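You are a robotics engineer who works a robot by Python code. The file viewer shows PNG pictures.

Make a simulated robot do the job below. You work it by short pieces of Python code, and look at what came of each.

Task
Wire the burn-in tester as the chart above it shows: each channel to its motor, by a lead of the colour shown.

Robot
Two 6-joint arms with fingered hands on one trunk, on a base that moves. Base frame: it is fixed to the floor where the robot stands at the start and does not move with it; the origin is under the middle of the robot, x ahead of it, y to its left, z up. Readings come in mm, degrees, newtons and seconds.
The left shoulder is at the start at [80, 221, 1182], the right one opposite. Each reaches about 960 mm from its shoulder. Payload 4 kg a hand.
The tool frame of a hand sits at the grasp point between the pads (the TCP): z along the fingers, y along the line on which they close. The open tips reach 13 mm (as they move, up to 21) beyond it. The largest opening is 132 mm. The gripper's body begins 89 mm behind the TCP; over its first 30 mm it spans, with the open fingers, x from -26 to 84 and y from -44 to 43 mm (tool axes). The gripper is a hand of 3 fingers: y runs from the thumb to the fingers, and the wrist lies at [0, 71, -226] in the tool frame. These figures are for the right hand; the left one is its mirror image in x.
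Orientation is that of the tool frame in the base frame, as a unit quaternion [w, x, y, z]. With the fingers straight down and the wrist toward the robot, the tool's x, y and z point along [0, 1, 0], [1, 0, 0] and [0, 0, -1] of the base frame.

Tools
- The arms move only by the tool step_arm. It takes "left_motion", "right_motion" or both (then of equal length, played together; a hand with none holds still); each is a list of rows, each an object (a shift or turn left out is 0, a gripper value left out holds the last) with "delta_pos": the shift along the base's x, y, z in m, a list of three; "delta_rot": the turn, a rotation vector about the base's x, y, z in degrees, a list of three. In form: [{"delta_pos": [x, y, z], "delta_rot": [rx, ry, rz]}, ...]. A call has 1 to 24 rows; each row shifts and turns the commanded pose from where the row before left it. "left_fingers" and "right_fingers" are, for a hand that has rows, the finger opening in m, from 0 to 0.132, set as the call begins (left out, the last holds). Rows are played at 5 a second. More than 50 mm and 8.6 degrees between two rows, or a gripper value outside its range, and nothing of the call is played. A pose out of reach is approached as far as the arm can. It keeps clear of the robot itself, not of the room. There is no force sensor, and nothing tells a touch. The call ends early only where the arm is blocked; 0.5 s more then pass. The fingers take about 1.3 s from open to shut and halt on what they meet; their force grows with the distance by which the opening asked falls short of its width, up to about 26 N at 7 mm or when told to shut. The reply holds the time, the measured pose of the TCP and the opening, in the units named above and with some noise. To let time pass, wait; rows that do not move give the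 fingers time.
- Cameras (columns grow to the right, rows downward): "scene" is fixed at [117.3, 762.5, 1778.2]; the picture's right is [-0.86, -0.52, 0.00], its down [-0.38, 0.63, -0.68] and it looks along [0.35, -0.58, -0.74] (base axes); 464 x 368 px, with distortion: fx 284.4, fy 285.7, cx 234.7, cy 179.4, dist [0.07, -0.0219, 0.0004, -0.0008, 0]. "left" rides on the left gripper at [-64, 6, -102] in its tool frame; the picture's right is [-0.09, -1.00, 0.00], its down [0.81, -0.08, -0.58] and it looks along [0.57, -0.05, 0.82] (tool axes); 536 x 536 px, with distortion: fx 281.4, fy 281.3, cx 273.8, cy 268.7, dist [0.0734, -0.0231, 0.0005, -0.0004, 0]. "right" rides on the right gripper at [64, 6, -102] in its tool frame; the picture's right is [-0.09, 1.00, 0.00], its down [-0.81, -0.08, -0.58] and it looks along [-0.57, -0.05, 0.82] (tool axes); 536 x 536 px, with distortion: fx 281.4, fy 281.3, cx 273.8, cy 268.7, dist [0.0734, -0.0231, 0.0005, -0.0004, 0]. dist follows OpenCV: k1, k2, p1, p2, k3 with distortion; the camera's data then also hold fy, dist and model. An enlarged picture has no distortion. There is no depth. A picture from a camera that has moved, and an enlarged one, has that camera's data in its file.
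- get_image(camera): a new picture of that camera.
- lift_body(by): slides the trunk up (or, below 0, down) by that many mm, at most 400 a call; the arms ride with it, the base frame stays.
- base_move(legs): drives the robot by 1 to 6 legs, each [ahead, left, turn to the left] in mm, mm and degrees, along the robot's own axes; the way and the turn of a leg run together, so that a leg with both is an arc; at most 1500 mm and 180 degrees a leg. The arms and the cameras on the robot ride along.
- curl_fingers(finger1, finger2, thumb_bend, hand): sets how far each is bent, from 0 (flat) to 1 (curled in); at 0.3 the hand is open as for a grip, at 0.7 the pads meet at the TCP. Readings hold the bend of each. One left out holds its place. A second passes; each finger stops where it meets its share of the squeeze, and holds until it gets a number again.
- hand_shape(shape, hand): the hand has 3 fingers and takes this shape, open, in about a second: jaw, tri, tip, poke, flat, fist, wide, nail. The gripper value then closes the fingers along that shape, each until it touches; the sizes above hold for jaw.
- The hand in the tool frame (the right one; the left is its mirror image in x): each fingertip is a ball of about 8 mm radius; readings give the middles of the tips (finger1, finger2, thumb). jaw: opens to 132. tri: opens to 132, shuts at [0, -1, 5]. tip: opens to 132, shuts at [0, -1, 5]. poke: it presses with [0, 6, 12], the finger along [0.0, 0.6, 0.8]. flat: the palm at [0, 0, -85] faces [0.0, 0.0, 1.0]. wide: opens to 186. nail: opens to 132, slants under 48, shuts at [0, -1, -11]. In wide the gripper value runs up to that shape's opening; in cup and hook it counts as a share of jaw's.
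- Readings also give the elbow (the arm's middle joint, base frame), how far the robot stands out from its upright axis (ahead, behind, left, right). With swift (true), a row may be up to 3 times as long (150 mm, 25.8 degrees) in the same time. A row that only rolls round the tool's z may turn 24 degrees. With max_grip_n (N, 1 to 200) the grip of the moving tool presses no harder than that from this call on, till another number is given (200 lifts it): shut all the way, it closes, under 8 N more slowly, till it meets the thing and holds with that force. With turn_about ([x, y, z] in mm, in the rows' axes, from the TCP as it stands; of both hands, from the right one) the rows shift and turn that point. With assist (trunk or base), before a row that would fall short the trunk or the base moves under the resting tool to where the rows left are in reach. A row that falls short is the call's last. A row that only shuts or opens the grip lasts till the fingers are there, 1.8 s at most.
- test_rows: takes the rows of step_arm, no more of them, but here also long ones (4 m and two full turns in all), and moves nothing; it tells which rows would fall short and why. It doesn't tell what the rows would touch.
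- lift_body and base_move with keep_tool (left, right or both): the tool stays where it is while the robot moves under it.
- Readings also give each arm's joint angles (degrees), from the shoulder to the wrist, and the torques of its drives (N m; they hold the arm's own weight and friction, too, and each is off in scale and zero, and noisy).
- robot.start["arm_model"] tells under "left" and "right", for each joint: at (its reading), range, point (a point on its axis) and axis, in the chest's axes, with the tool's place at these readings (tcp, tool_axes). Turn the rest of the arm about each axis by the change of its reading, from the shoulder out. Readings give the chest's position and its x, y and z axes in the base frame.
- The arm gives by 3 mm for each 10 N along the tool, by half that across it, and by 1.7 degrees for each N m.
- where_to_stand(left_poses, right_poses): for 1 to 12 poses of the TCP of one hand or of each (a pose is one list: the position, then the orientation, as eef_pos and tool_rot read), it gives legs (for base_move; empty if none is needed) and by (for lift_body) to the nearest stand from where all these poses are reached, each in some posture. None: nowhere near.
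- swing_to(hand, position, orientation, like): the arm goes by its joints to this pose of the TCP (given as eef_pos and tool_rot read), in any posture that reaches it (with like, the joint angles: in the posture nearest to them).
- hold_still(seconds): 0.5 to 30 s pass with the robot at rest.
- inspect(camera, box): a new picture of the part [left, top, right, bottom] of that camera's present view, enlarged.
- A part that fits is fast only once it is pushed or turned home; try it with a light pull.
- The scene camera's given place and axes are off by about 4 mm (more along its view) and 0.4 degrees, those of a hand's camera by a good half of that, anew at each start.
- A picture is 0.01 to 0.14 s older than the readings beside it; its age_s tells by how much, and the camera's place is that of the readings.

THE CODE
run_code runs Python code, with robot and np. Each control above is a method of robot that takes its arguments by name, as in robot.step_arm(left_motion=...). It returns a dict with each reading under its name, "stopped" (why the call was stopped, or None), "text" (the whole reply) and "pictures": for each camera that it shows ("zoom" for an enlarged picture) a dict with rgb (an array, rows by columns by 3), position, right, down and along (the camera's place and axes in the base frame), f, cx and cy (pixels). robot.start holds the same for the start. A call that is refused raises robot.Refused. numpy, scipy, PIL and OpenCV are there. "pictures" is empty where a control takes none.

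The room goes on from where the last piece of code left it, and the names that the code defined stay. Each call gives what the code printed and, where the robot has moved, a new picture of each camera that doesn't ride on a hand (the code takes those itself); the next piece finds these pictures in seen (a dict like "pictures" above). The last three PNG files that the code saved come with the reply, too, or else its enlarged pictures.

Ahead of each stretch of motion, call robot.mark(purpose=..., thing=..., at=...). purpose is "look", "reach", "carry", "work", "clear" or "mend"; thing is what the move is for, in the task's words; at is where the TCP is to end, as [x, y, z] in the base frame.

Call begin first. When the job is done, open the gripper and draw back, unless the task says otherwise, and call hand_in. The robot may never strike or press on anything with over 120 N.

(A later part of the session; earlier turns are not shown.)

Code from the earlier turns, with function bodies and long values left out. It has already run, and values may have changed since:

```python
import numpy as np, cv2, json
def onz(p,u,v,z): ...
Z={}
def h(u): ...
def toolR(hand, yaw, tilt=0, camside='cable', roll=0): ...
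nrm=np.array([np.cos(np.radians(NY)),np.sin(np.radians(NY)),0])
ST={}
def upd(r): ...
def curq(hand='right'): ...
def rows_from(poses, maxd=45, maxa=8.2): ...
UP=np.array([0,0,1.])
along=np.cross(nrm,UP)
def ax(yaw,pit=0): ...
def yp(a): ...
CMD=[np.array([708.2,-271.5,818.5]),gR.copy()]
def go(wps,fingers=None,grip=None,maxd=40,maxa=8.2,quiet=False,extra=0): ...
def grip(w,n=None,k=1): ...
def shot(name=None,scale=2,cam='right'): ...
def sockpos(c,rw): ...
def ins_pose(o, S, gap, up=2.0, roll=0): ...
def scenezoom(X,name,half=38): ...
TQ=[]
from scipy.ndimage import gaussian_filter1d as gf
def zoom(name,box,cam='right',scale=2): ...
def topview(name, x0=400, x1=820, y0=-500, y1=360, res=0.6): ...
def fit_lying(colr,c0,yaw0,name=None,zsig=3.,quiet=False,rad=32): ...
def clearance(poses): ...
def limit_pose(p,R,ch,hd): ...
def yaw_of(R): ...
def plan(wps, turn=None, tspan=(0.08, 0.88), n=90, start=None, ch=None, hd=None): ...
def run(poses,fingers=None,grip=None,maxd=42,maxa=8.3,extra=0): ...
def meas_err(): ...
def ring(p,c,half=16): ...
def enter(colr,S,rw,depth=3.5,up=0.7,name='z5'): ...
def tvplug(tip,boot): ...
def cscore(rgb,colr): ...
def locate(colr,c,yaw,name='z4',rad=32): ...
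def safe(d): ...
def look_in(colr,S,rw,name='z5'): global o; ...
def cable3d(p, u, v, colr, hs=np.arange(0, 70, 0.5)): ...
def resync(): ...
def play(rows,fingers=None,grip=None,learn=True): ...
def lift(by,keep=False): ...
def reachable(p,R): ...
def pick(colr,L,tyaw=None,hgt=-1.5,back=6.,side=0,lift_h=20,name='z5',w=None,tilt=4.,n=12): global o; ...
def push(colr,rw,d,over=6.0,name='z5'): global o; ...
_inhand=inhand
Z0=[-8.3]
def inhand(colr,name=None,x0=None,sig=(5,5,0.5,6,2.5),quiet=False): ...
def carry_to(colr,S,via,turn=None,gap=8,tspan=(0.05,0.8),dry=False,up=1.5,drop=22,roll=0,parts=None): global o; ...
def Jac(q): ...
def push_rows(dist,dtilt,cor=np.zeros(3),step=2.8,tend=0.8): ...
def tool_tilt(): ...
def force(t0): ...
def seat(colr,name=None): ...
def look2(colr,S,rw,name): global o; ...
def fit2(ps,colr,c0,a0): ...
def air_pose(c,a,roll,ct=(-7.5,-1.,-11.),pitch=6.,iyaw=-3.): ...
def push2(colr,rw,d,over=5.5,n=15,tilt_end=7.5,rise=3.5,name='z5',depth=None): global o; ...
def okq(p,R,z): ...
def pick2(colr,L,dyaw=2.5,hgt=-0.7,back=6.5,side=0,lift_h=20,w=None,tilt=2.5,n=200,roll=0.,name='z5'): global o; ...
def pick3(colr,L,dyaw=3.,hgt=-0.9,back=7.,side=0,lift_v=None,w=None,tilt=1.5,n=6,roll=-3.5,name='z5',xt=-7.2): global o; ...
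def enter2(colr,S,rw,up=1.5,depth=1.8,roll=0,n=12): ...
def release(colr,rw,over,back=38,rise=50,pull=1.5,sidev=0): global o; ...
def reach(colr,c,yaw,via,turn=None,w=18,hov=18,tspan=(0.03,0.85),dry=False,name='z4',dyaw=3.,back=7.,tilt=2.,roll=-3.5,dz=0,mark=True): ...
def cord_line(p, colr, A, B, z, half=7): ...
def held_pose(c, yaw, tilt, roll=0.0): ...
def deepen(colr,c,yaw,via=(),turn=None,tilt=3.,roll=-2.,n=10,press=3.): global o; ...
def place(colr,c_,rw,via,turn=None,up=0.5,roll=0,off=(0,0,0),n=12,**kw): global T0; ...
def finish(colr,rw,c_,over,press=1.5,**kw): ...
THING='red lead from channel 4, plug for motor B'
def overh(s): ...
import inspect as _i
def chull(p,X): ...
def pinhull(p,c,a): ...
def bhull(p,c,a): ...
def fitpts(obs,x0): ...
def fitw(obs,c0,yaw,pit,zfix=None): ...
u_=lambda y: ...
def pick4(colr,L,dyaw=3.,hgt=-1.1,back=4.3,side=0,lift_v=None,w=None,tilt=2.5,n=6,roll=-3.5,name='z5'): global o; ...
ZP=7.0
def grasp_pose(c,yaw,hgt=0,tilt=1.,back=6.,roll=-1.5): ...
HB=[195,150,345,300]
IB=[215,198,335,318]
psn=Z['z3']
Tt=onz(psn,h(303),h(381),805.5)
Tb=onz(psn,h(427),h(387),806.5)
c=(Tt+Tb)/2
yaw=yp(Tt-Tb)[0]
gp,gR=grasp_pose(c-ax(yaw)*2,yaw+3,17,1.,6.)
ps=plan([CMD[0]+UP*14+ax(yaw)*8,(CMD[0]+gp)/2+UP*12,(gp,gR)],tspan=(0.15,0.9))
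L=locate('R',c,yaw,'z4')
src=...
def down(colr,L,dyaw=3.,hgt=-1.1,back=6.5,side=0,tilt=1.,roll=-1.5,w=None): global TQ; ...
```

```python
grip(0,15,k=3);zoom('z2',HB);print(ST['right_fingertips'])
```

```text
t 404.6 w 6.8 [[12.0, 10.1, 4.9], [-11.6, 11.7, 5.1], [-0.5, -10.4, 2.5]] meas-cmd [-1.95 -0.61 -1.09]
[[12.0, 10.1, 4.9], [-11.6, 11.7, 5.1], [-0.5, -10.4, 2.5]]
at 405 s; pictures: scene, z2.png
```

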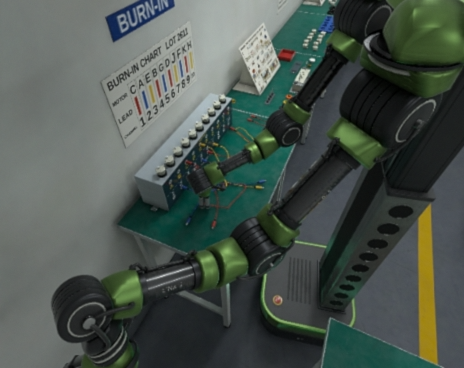

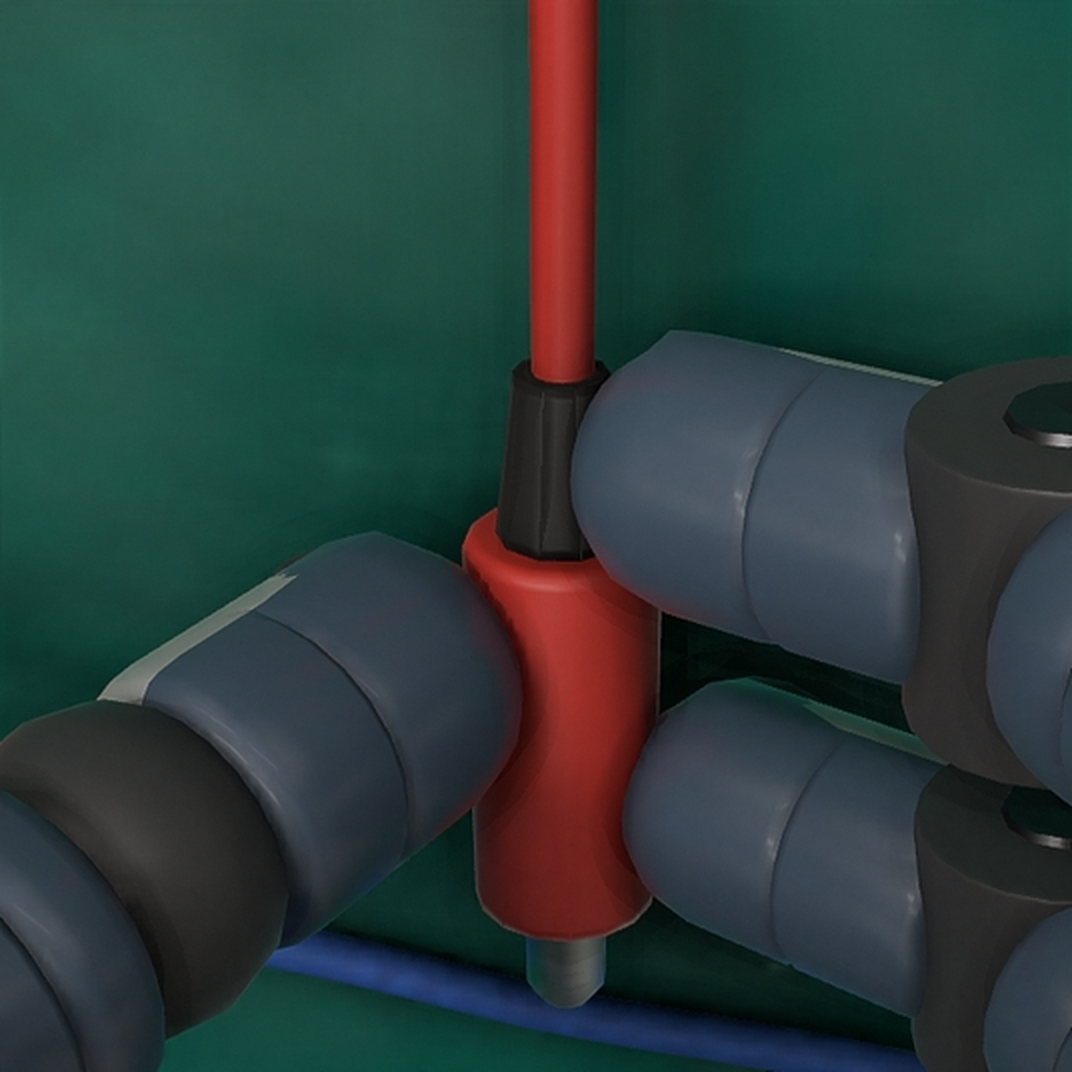

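```python
def seat(colr,name=None):
    p=zoom(name,HB);im=p['rgb'].astype(float);cs=gf(cscore(im,colr).astype(float),1.0)
    def edge(v,sgn):
        g=np.gradient(v)*sgn;i=int(np.argmax(g));i=min(max(i,1),len(g)-2);return i+0.5*(g[i-1]-g[i+1])/(g[i-1]-2*g[i]+g[i+1]+1e-9)
    th=max(edge(cs[r_-2:r_+3,205:290].mean(0),1)+205 for r_ in range(335,360,4))
    ff=min(edge(cs[r_-2:r_+3,285:340].mean(0),-1)+285 for r_ in range(398,420,4))
    fr=edge(cs[440:510,272:286].mean(1),-1)+440;ju=edge(cs[240:335,260:274].mean(1),1)+240
    print('seat: thumb %.1f finger %.1f gap %.1f | front %.1f junction %.1f length %.1f'%(th*2,ff*2,(ff-th)*2,fr*2,ju*2,(fr-ju)*2),'w',ST['right_gripper_width'])
    return np.array([th,ff,fr,ju])*2
seat('R');upd(robot.hold_still(seconds=1.0));seat('R','z2');print(ST['right_fingertips'])
```

```text
seat: thumb 521.0 finger 621.1 gap 100.2 | front 937.5 junction 555.9 length 381.5 w 6.8
seat: thumb 515.7 finger 627.4 gap 111.7 | front 933.6 junction 555.2 length 378.4 w 7.4
[[12.0, 10.1, 4.9], [-12.6, 12.5, 6.4], [-0.3, -11.0, 3.2]]
at 406 s; pictures: scene, z2.png
```

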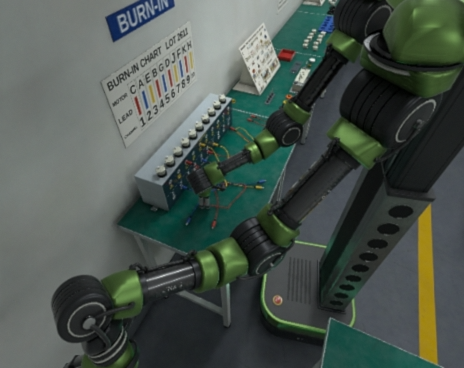

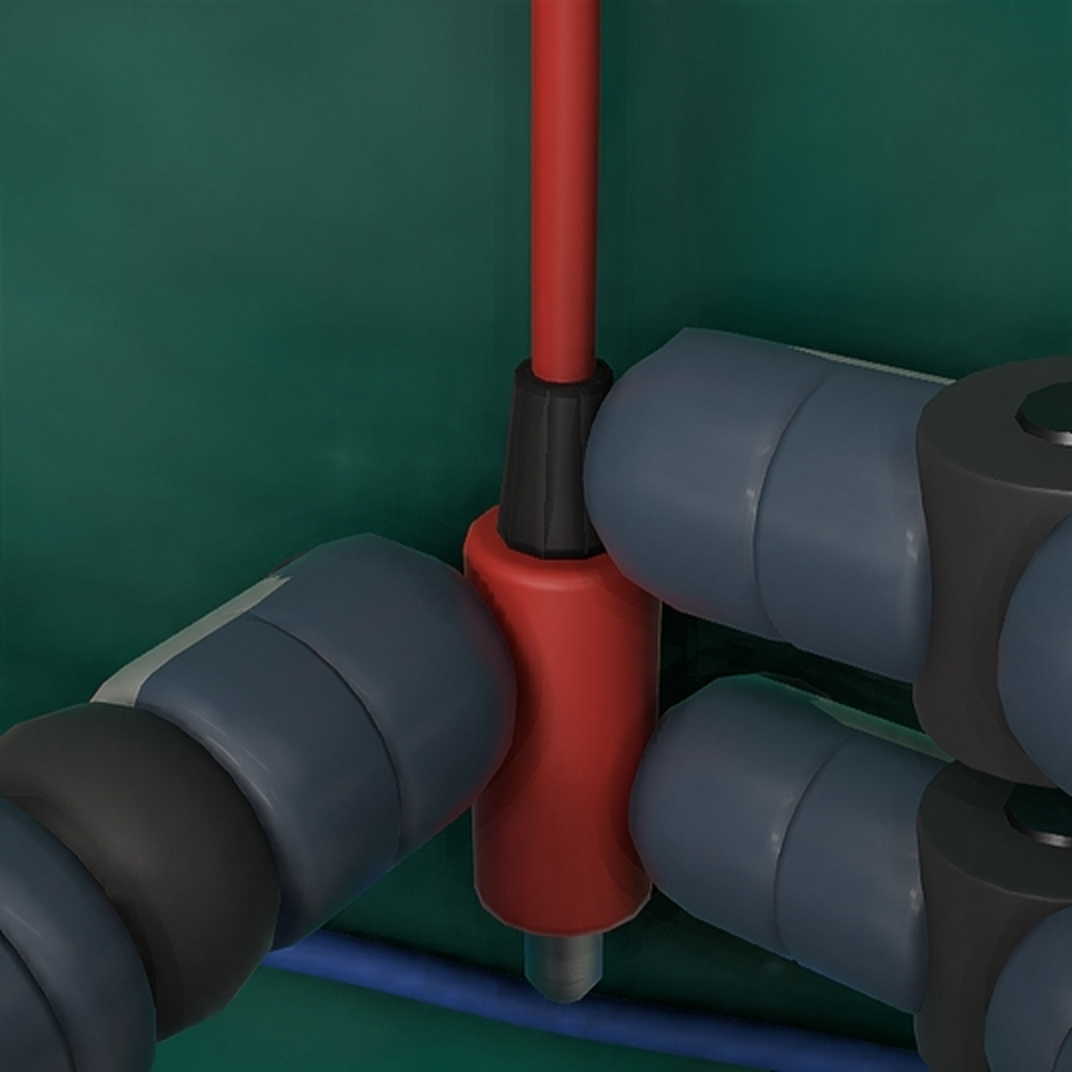

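```python
Z0[0]=9.0
o=inhand('R',None,x0=[-6,0,9,-4,0])
S=sockpos(2,1)-2.6*nrm+0.3*along+1.8*UP
pp,pR=ins_pose(o,S,7,up=1.0,roll=5)
ps=plan([[618,200,890],[655,186,936],pp-20*nrm+UP*1.0,(pp-9*nrm,pR)],tspan=(0.1,0.75))
robot.mark(purpose='carry',thing=THING,at=pp.tolist())
rows=rows_from([tuple(CMD)]+ps,30,8.3)+[{'delta_pos':(nrm*d/1000).tolist()} for d in (5.5,3.5,0)]
play(rows,None,7);T0=list(ST['right_joint torques']);print(CMD[0],meas_err(),curq().round(0))
s=seat('R');S,d=look_in('R',S,1,'z2');zoom('z3',IB);scenezoom(S-nrm*25,'z4',half=38)
```

```text
in hand [-5.78 -0.03  8.7  -4.48 -2.47] tip [-27.69  -1.75   7.76] inl 0.65 n 127
plan: turn -15, margin 5 jump 1, most lean 9, end off 2.3, clearance 16, lowest 809 [ -24.   32.   62.  -31. -110.  -66.]
[704.79 179.92 946.6 ] [ 1.29  0.63 -1.  ] [ -23.   32.   62.  -32. -109.  -66.]
seat: thumb 486.0 finger 651.7 gap 165.7 | front 1020.4 junction 615.7 length 404.7 w 0.1
no plug in hand
Traceback (most recent call last):
  File "code198", line 9, in <module>
    s=seat('R');S,d=look_in('R',S,1,'z2');zoom('z3',IB);scenezoom(S-nrm*25,'z4',half=38)
                    ~~~~~~~^^^^^^^^^^^^^^
  File "code63", line 6, in look_in
    zoom(name,HB);shot('r2');raise RuntimeError('plug not as expected in hand')
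                             ^^^^^^^^^^^^^^^^^^^^^^^^^^^^^^^^^^^^^^^^^^^^^^^^^^
RuntimeError: plug not as expected in hand
at 408 s; pictures: scene, z2.png, r2.png
```

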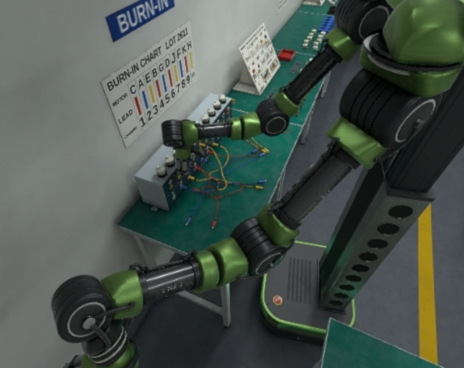

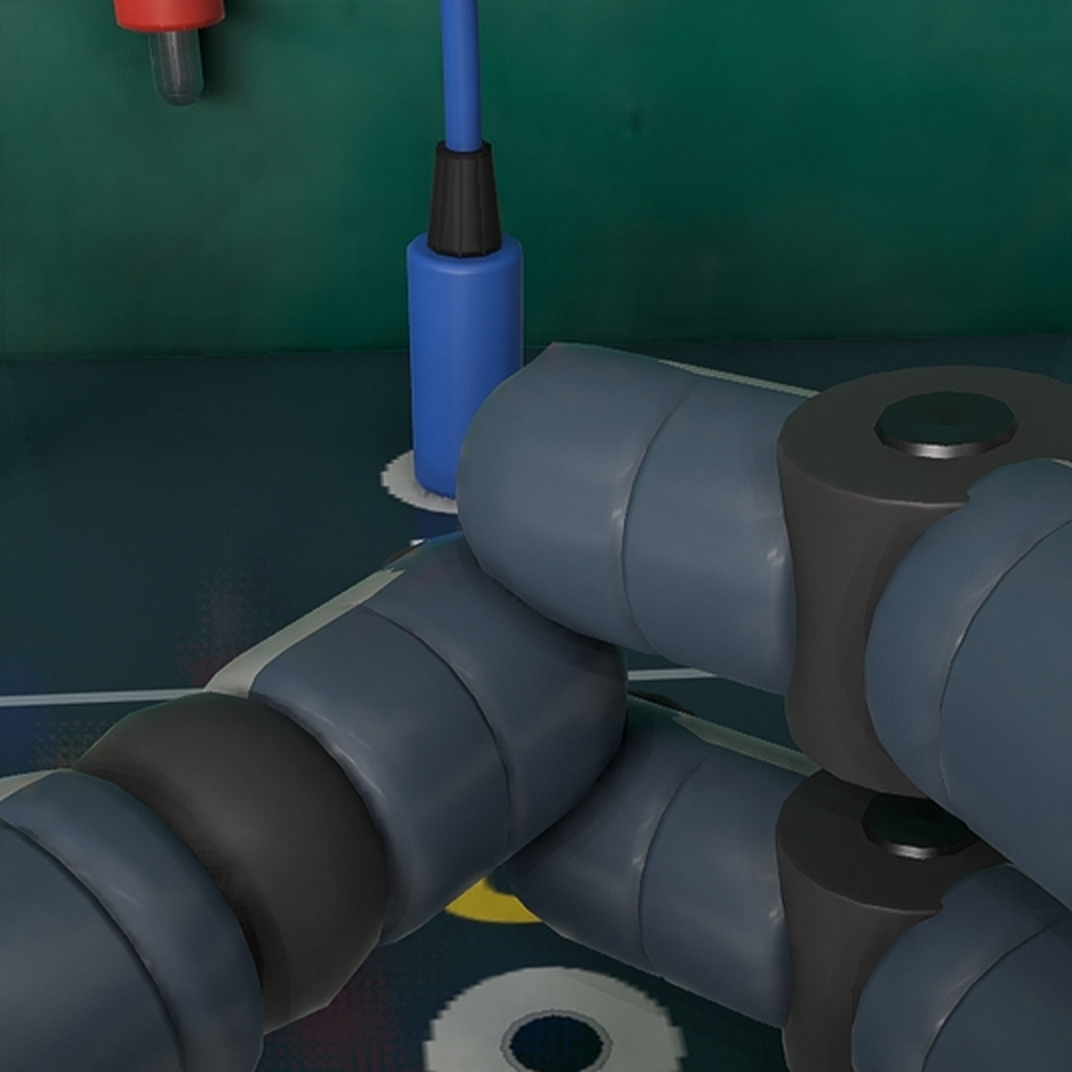

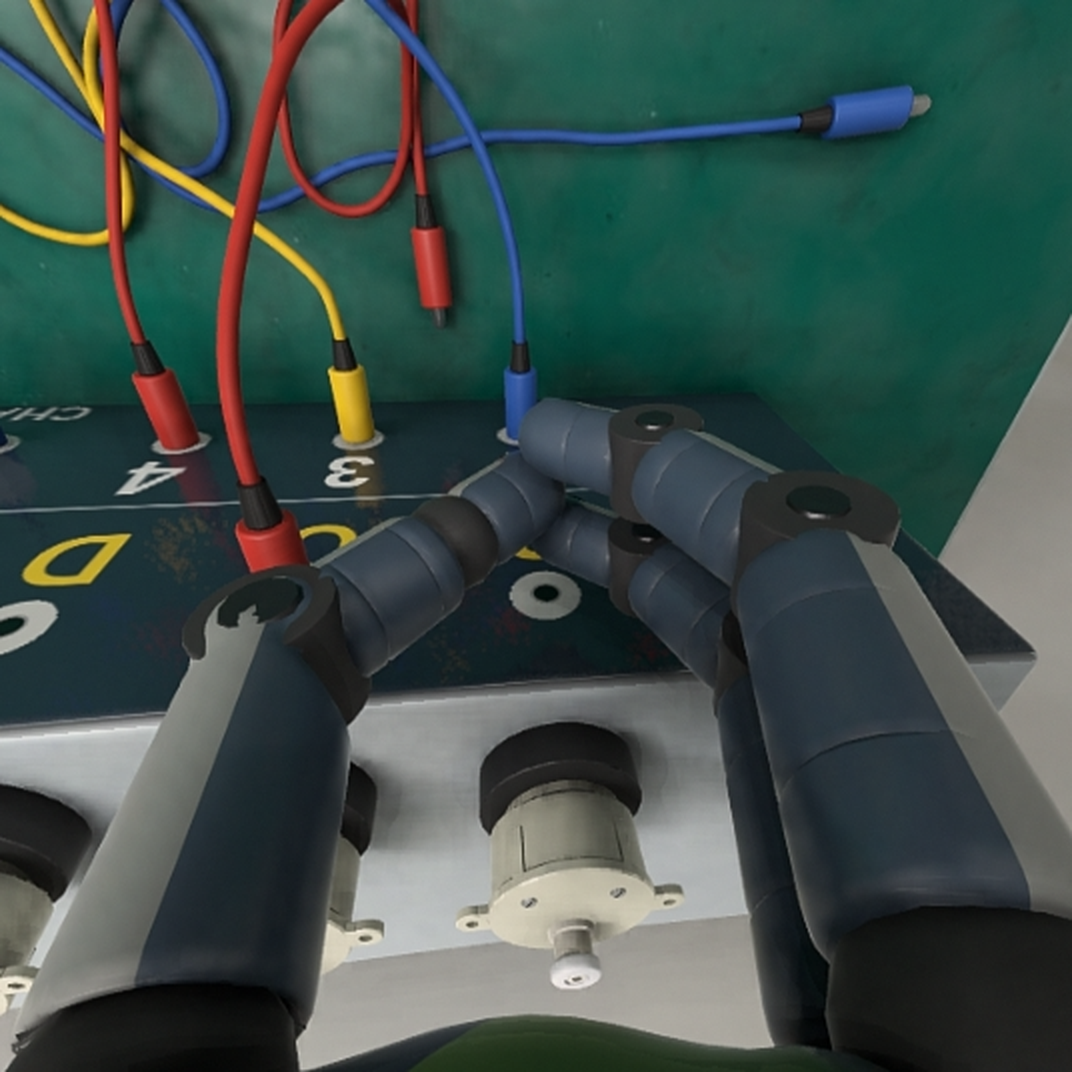

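```python
topview('top',x0=420,x1=780,y0=-180,y1=320,res=0.36)
zoom('z2',[120,0,290,170]);scenezoom([560,20,810],'z3',half=30)
```

```text
at 408 s; pictures: top.png, z2.png, z3.png
```

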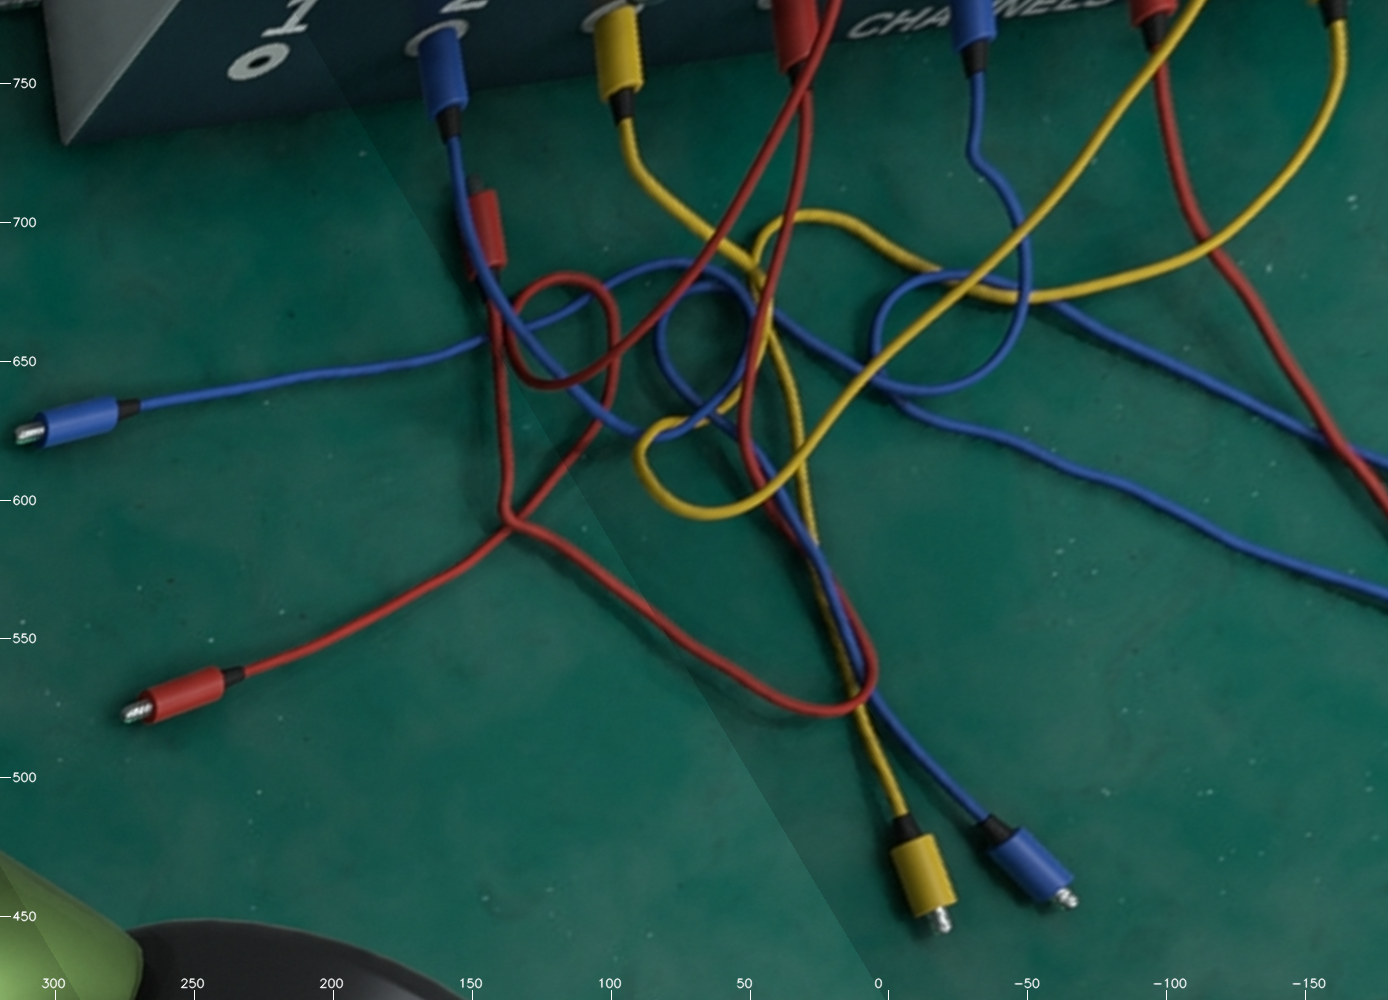

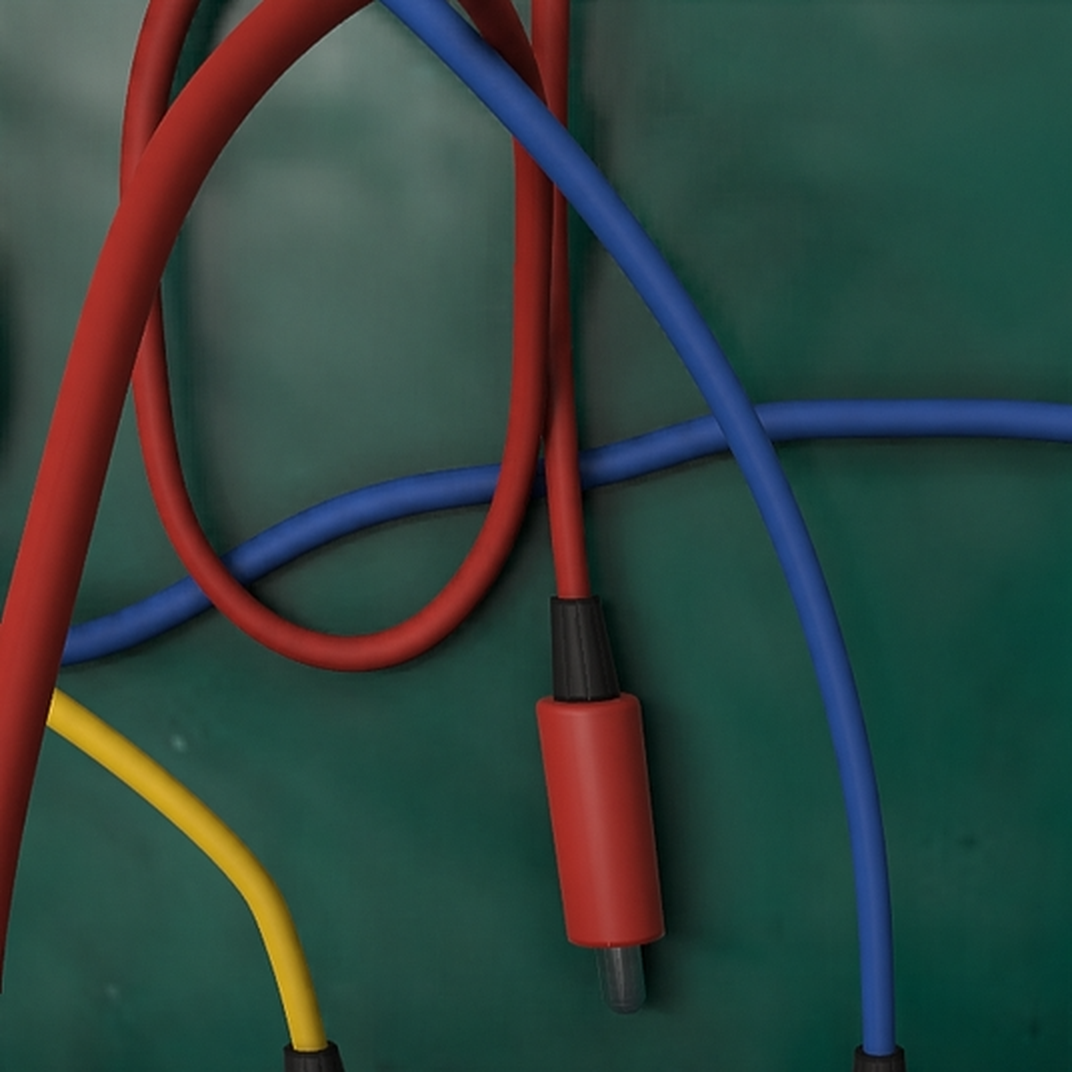

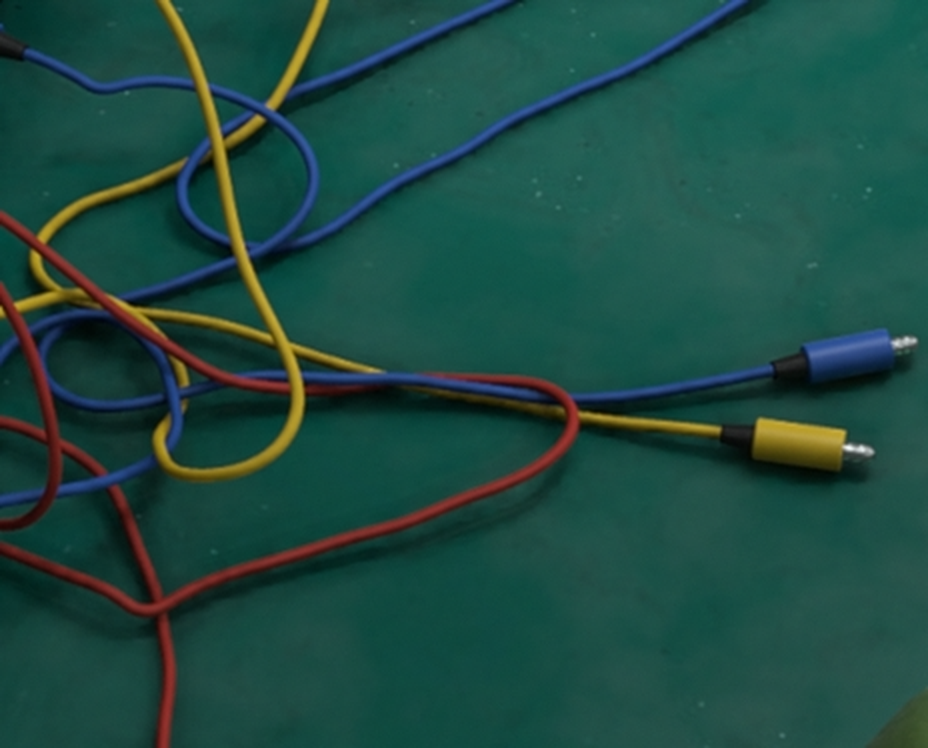

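```python
Pn=np.array([548,105,930.]);Rn=toolR('right',52,2,roll=3)
ps=plan([CMD[0]-28*nrm+12*UP,[610,150,955],(Pn,Rn)],tspan=(0.15,1.0))
robot.mark(purpose='mend',thing=THING,at=Pn.tolist())
run(ps,grip=200,fingers=40)
upd(robot.hand_shape(shape='nail',hand='right'));print(ST['right_fingertips'],ST['right_gripper_width'])
b=shot('z1');print(meas_err())
# back to the nail geometry
def grasp_pose(c,yaw,hgt=0,tilt=2.,back=6.,roll=0.):
    R=toolR('right',yaw,tilt,roll=roll);M=np.array(c,float)+UP*hgt-back*ax(yaw)
    return M-R@np.array([0,-0.3,-8.3]),R
HB=[195,175,345,325];IB=[215,225,335,345];Z0[0]=-8.3
exec(src.replace('([12,10.5,6],[-12,12,6],[0,-14,5])','([12,10.5,-11],[-12,11,-11],[0,-11.5,-12])'))
HANDPTS=np.array([[12.0,19,-3],[-12,19,-3],[0,-19,-3],[22,45,-12],[-22,45,-12],[0,-45,-18],[25,68,-50],[-25,68,-50],[12,-72,-50],[-12,-72,-50],[84,-10,-92],[84,22,-92],[-36,0,-115],[-28,45,-90],[-28,-45,-90],[-50,71,-226],[50,71,-226],[0,125,-226],[-30,0,-6]])
def seat(colr,name=None):
    p=zoom(name,HB);im=p['rgb'].astype(float);cs=gf(cscore(im,colr).astype(float),1.0)
    def edge(v,sgn):
        g=np.gradient(v)*sgn;i=int(np.argmax(g));i=min(max(i,1),len(g)-2);return i+0.5*(g[i-1]-g[i+1])/(g[i-1]-2*g[i]+g[i+1]+1e-9)
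    th=max(edge(cs[r_-2:r_+3,205:285].mean(0),1)+205 for r_ in range(325,365,4))
    ff=min(edge(cs[r_-2:r_+3,285:340].mean(0),-1)+285 for r_ in range(385,420,4))
    fr=edge(cs[430:500,268:282].mean(1),-1)+430;ju=edge(cs[225:320,258:270].mean(1),1)+225
    print('seat: thumb %.1f finger %.1f gap %.1f | front %.1f junction %.1f length %.1f'%(th*2,ff*2,(ff-th)*2,fr*2,ju*2,(fr-ju)*2),'w',ST['right_gripper_width'])
    return np.array([th,ff,fr,ju])*2
```

```text
plan: turn 38, margin 5 jump 2, most lean 10, end off 0.0, clearance 7, lowest 917 [ -34.    1.  103.  -38. -101.  -96.]
t 409.9 rows 6 cmd [548. 105. 930.] meas-cmd [0.3 1.6 0.4] [ 0.23 -0.53  0.81] w 40.3 [ -34.    1.  104.  -38. -100.  -96.]
[[12.5, 72.5, 6.3], [-12.3, 71.5, 4.6], [0.6, -73.4, 5.3]] 130.1
[ 1.52  1.26 -0.34]
at 411 s; pictures: scene, z1.png
```

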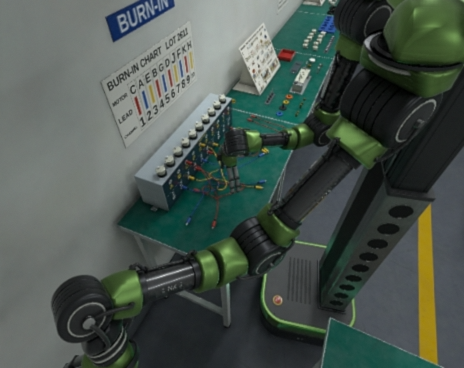

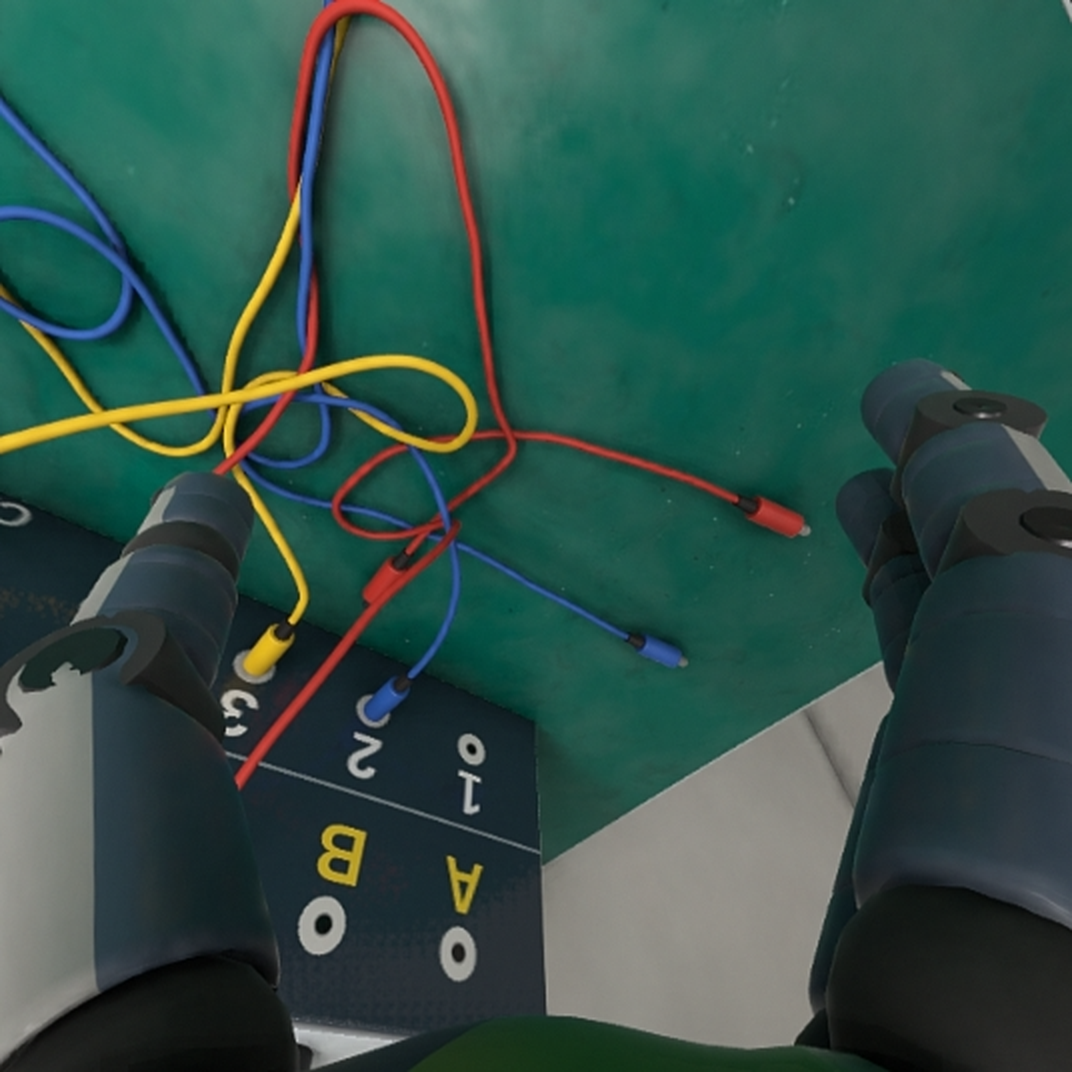

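```python
b=Z['z1'];hs=np.arange(0,90,0.5)
for uv in [(470,492),(495,470),(512,442),(500,412),(490,380),(483,330),(477,280),(470,220),(457,160),(445,100),(420,45),(360,8)]: print('R2',uv,cable3d(b,*uv,'R',hs))
for uv in [(472,415),(455,380),(400,360),(340,370),(445,444)]: print('Y',uv,cable3d(b,*uv,'Y',hs))
zoom('z2',[200,170,300,270]);
```

```text
R2 (470, 492) [[620.8, 139.4, 805.8], [607.0, 129.0, 833.0], [581.6, 110.1, 883.0]]
R2 (495, 470) [[603.8, 139.3, 806.2], [597.5, 133.8, 820.8], [569.3, 109.0, 886.0]]
R2 (512, 442) [[588.1, 134.7, 806.8], [558.7, 105.5, 887.8]]
R2 (500, 412) [[580.9, 120.7, 809.0], [556.8, 98.9, 881.2]]
R2 (490, 380) [[574.6, 109.0, 806.5], [553.2, 91.6, 877.2]]
R2 (483, 330) [[561.9, 93.5, 807.5]]
R2 (477, 280) [[550.4, 80.2, 808.0]]
R2 (470, 220) [[537.7, 65.8, 811.5], [529.7, 62.8, 868.0]]
R2 (457, 160) [[528.5, 52.3, 812.2], [523.7, 52.6, 860.2]]
R2 (445, 100) [[519.8, 40.7, 817.2], [517.7, 42.8, 850.5]]
R2 (420, 45) [[515.5, 29.4, 824.5], [515.2, 30.3, 831.8]]
R2 (360, 8) []
Y (472, 415) [[576.1, 103.4, 846.5], [567.8, 97.5, 868.5], [561.2, 92.8, 886.0]]
Y (455, 380) [[560.1, 84.9, 877.2]]
Y (400, 360) [[586.6, 76.9, 825.5], [573.2, 73.0, 860.0]]
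Y (340, 370) [[595.1, 63.4, 846.0]]
Y (445, 444) [[598.2, 108.2, 831.5], [573.6, 93.6, 885.0]]
at 411 s; pictures: z2.png
```

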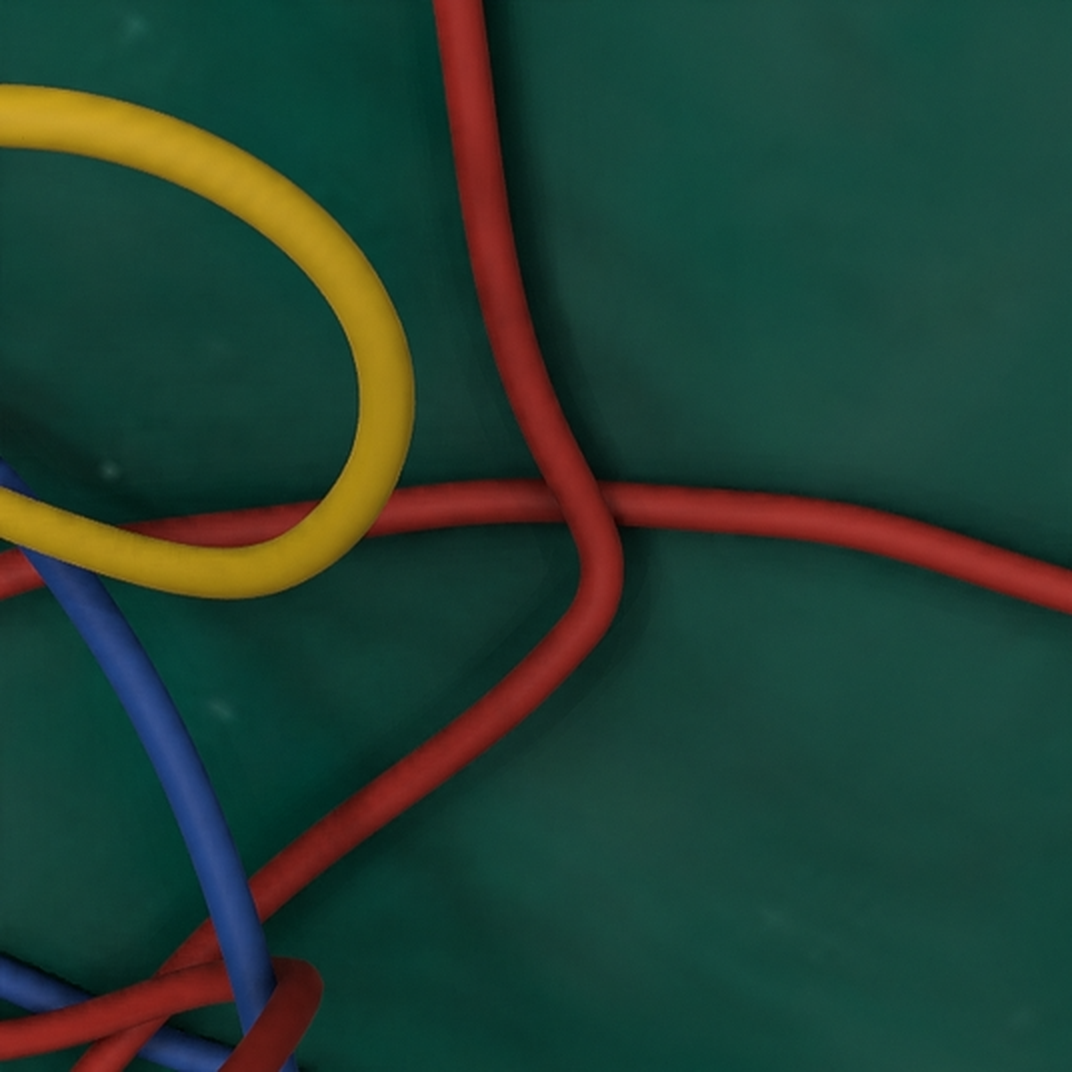

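```python
Cc=np.array([570.5,105.,807.]);Rc=toolR('right',53,0,roll=-2);Y_=np.cross(UP,ax(53))
Pc=Cc-Rc@np.array([0,-0.5,0]);Pc[2]=813
robot.mark(purpose='mend',thing=THING,at=[Pc[0],Pc[1],798])
play([{'delta_pos':(Y_*0.008-UP*0.003).tolist()}]*4,14,200)
ps=plan([Pc+Y_*72+UP*62,Pc+Y_*68+UP*12,Pc+Y_*35+UP*1,(Pc,Rc)],tspan=(0.,0.4))
run(ps,maxd=22,extra=1)
p=zoom('z2',HB);shot('z1');scenezoom(Cc+UP*30,'z3',half=38);print(meas_err())
```

```text
plan: turn 1, margin 13 jump 0, most lean 4, end off 0.0, clearance 122, lowest 815 [-34.   5.  78. -42. -86. -84.]
t 414.6 rows 8 cmd [570.1 105.3 813. ] meas-cmd [-0.7 -0.3 -2.4] [ 0.32 -0.24  0.65] w 14.1 [-34.   4.  78. -42. -85. -84.]
[-0.07  0.58 -1.54]
at 415 s; pictures: scene, z2.png, z1.png, z3.png
```

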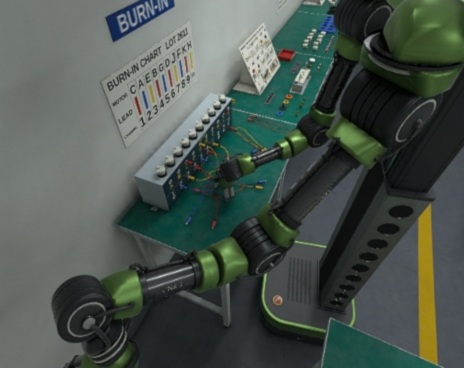

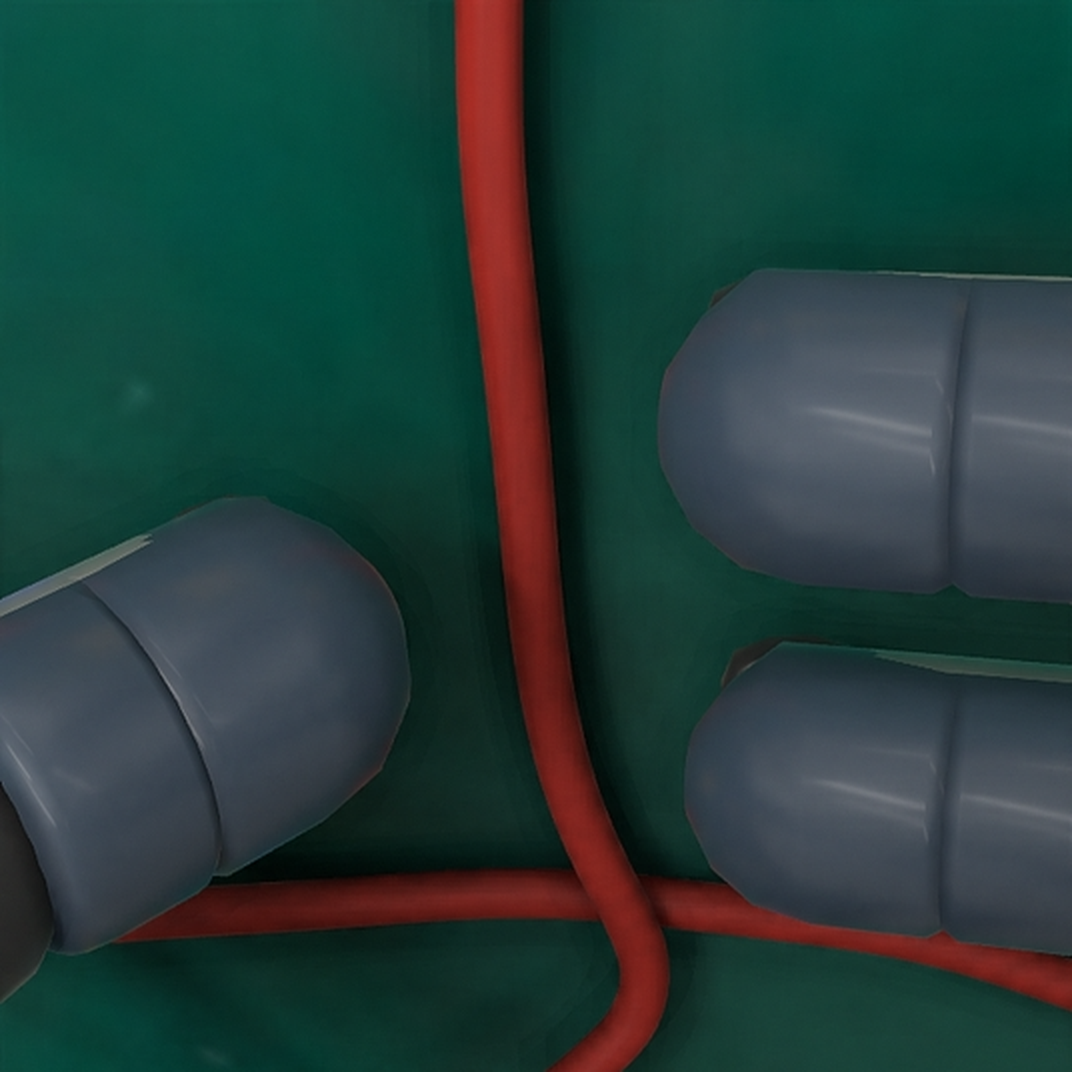

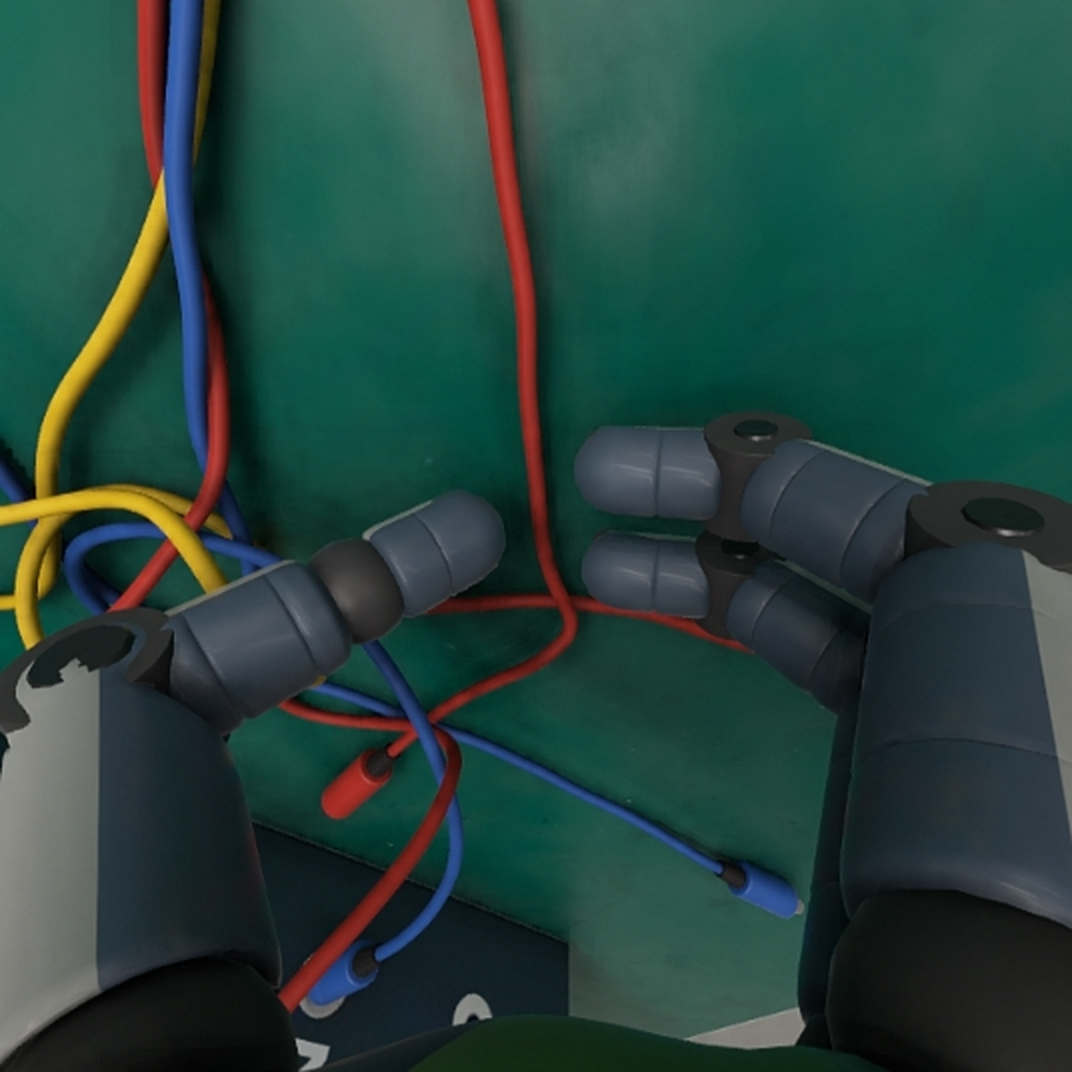

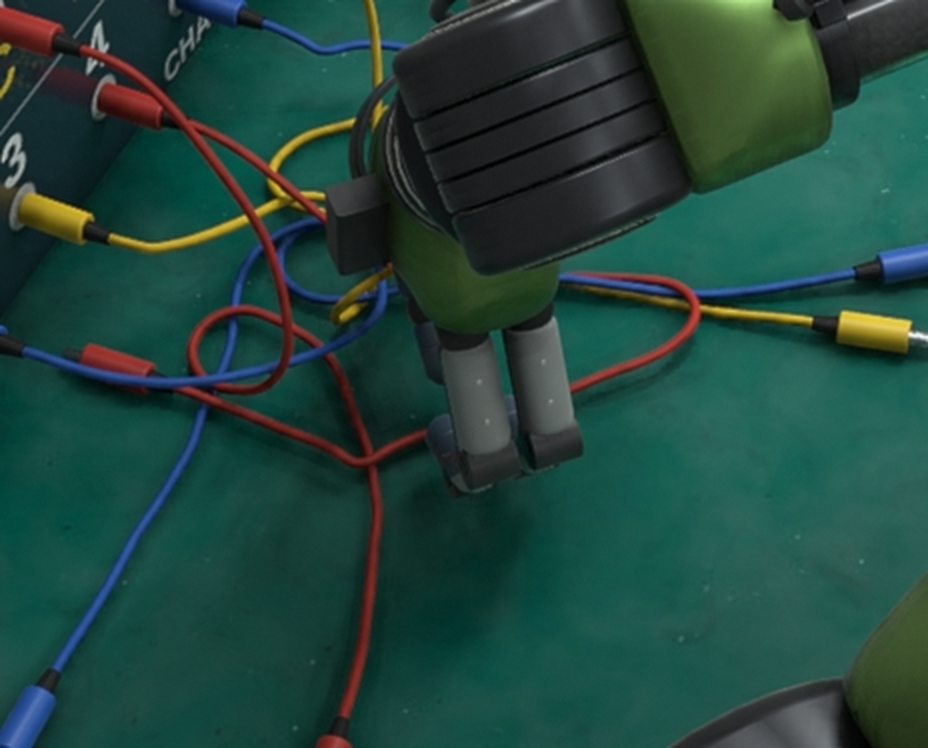

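```python
go([(np.r_[CMD[0][:2]-Y_[:2]*0.8,797.8],CMD[1])],maxd=8)
grip(3.6,5);zoom('z2',HB)
go([(CMD[0]+UP*14-ax(0)*4,CMD[1])],maxd=8)
zoom('z3',HB);print(ST['right_fingertips'])
```

```text
t 415.4 cmd [570.74 104.82 797.8 ] meas-cmd [ 0.36  0.98 -0.1 ] [ 0.48 -0.29  0.5 ] w 14.1
t 416.3 w 4.9 [[11.7, 9.1, -11.7], [-11.5, 8.9, -11.5], [-0.4, -10.5, -13.6]] meas-cmd [-0.54  0.08 -0.3 ]
t 417.8 cmd [566.74 104.82 811.8 ] meas-cmd [ 0.36  0.98 -0.7 ] [ 0.48 -0.29  0.5 ] w 2.2
[[12.1, 9.2, -11.3], [-12.2, 9.1, -10.3], [-1.0, -9.9, -12.0]]
at 418 s; pictures: scene, z2.png, z3.png
```

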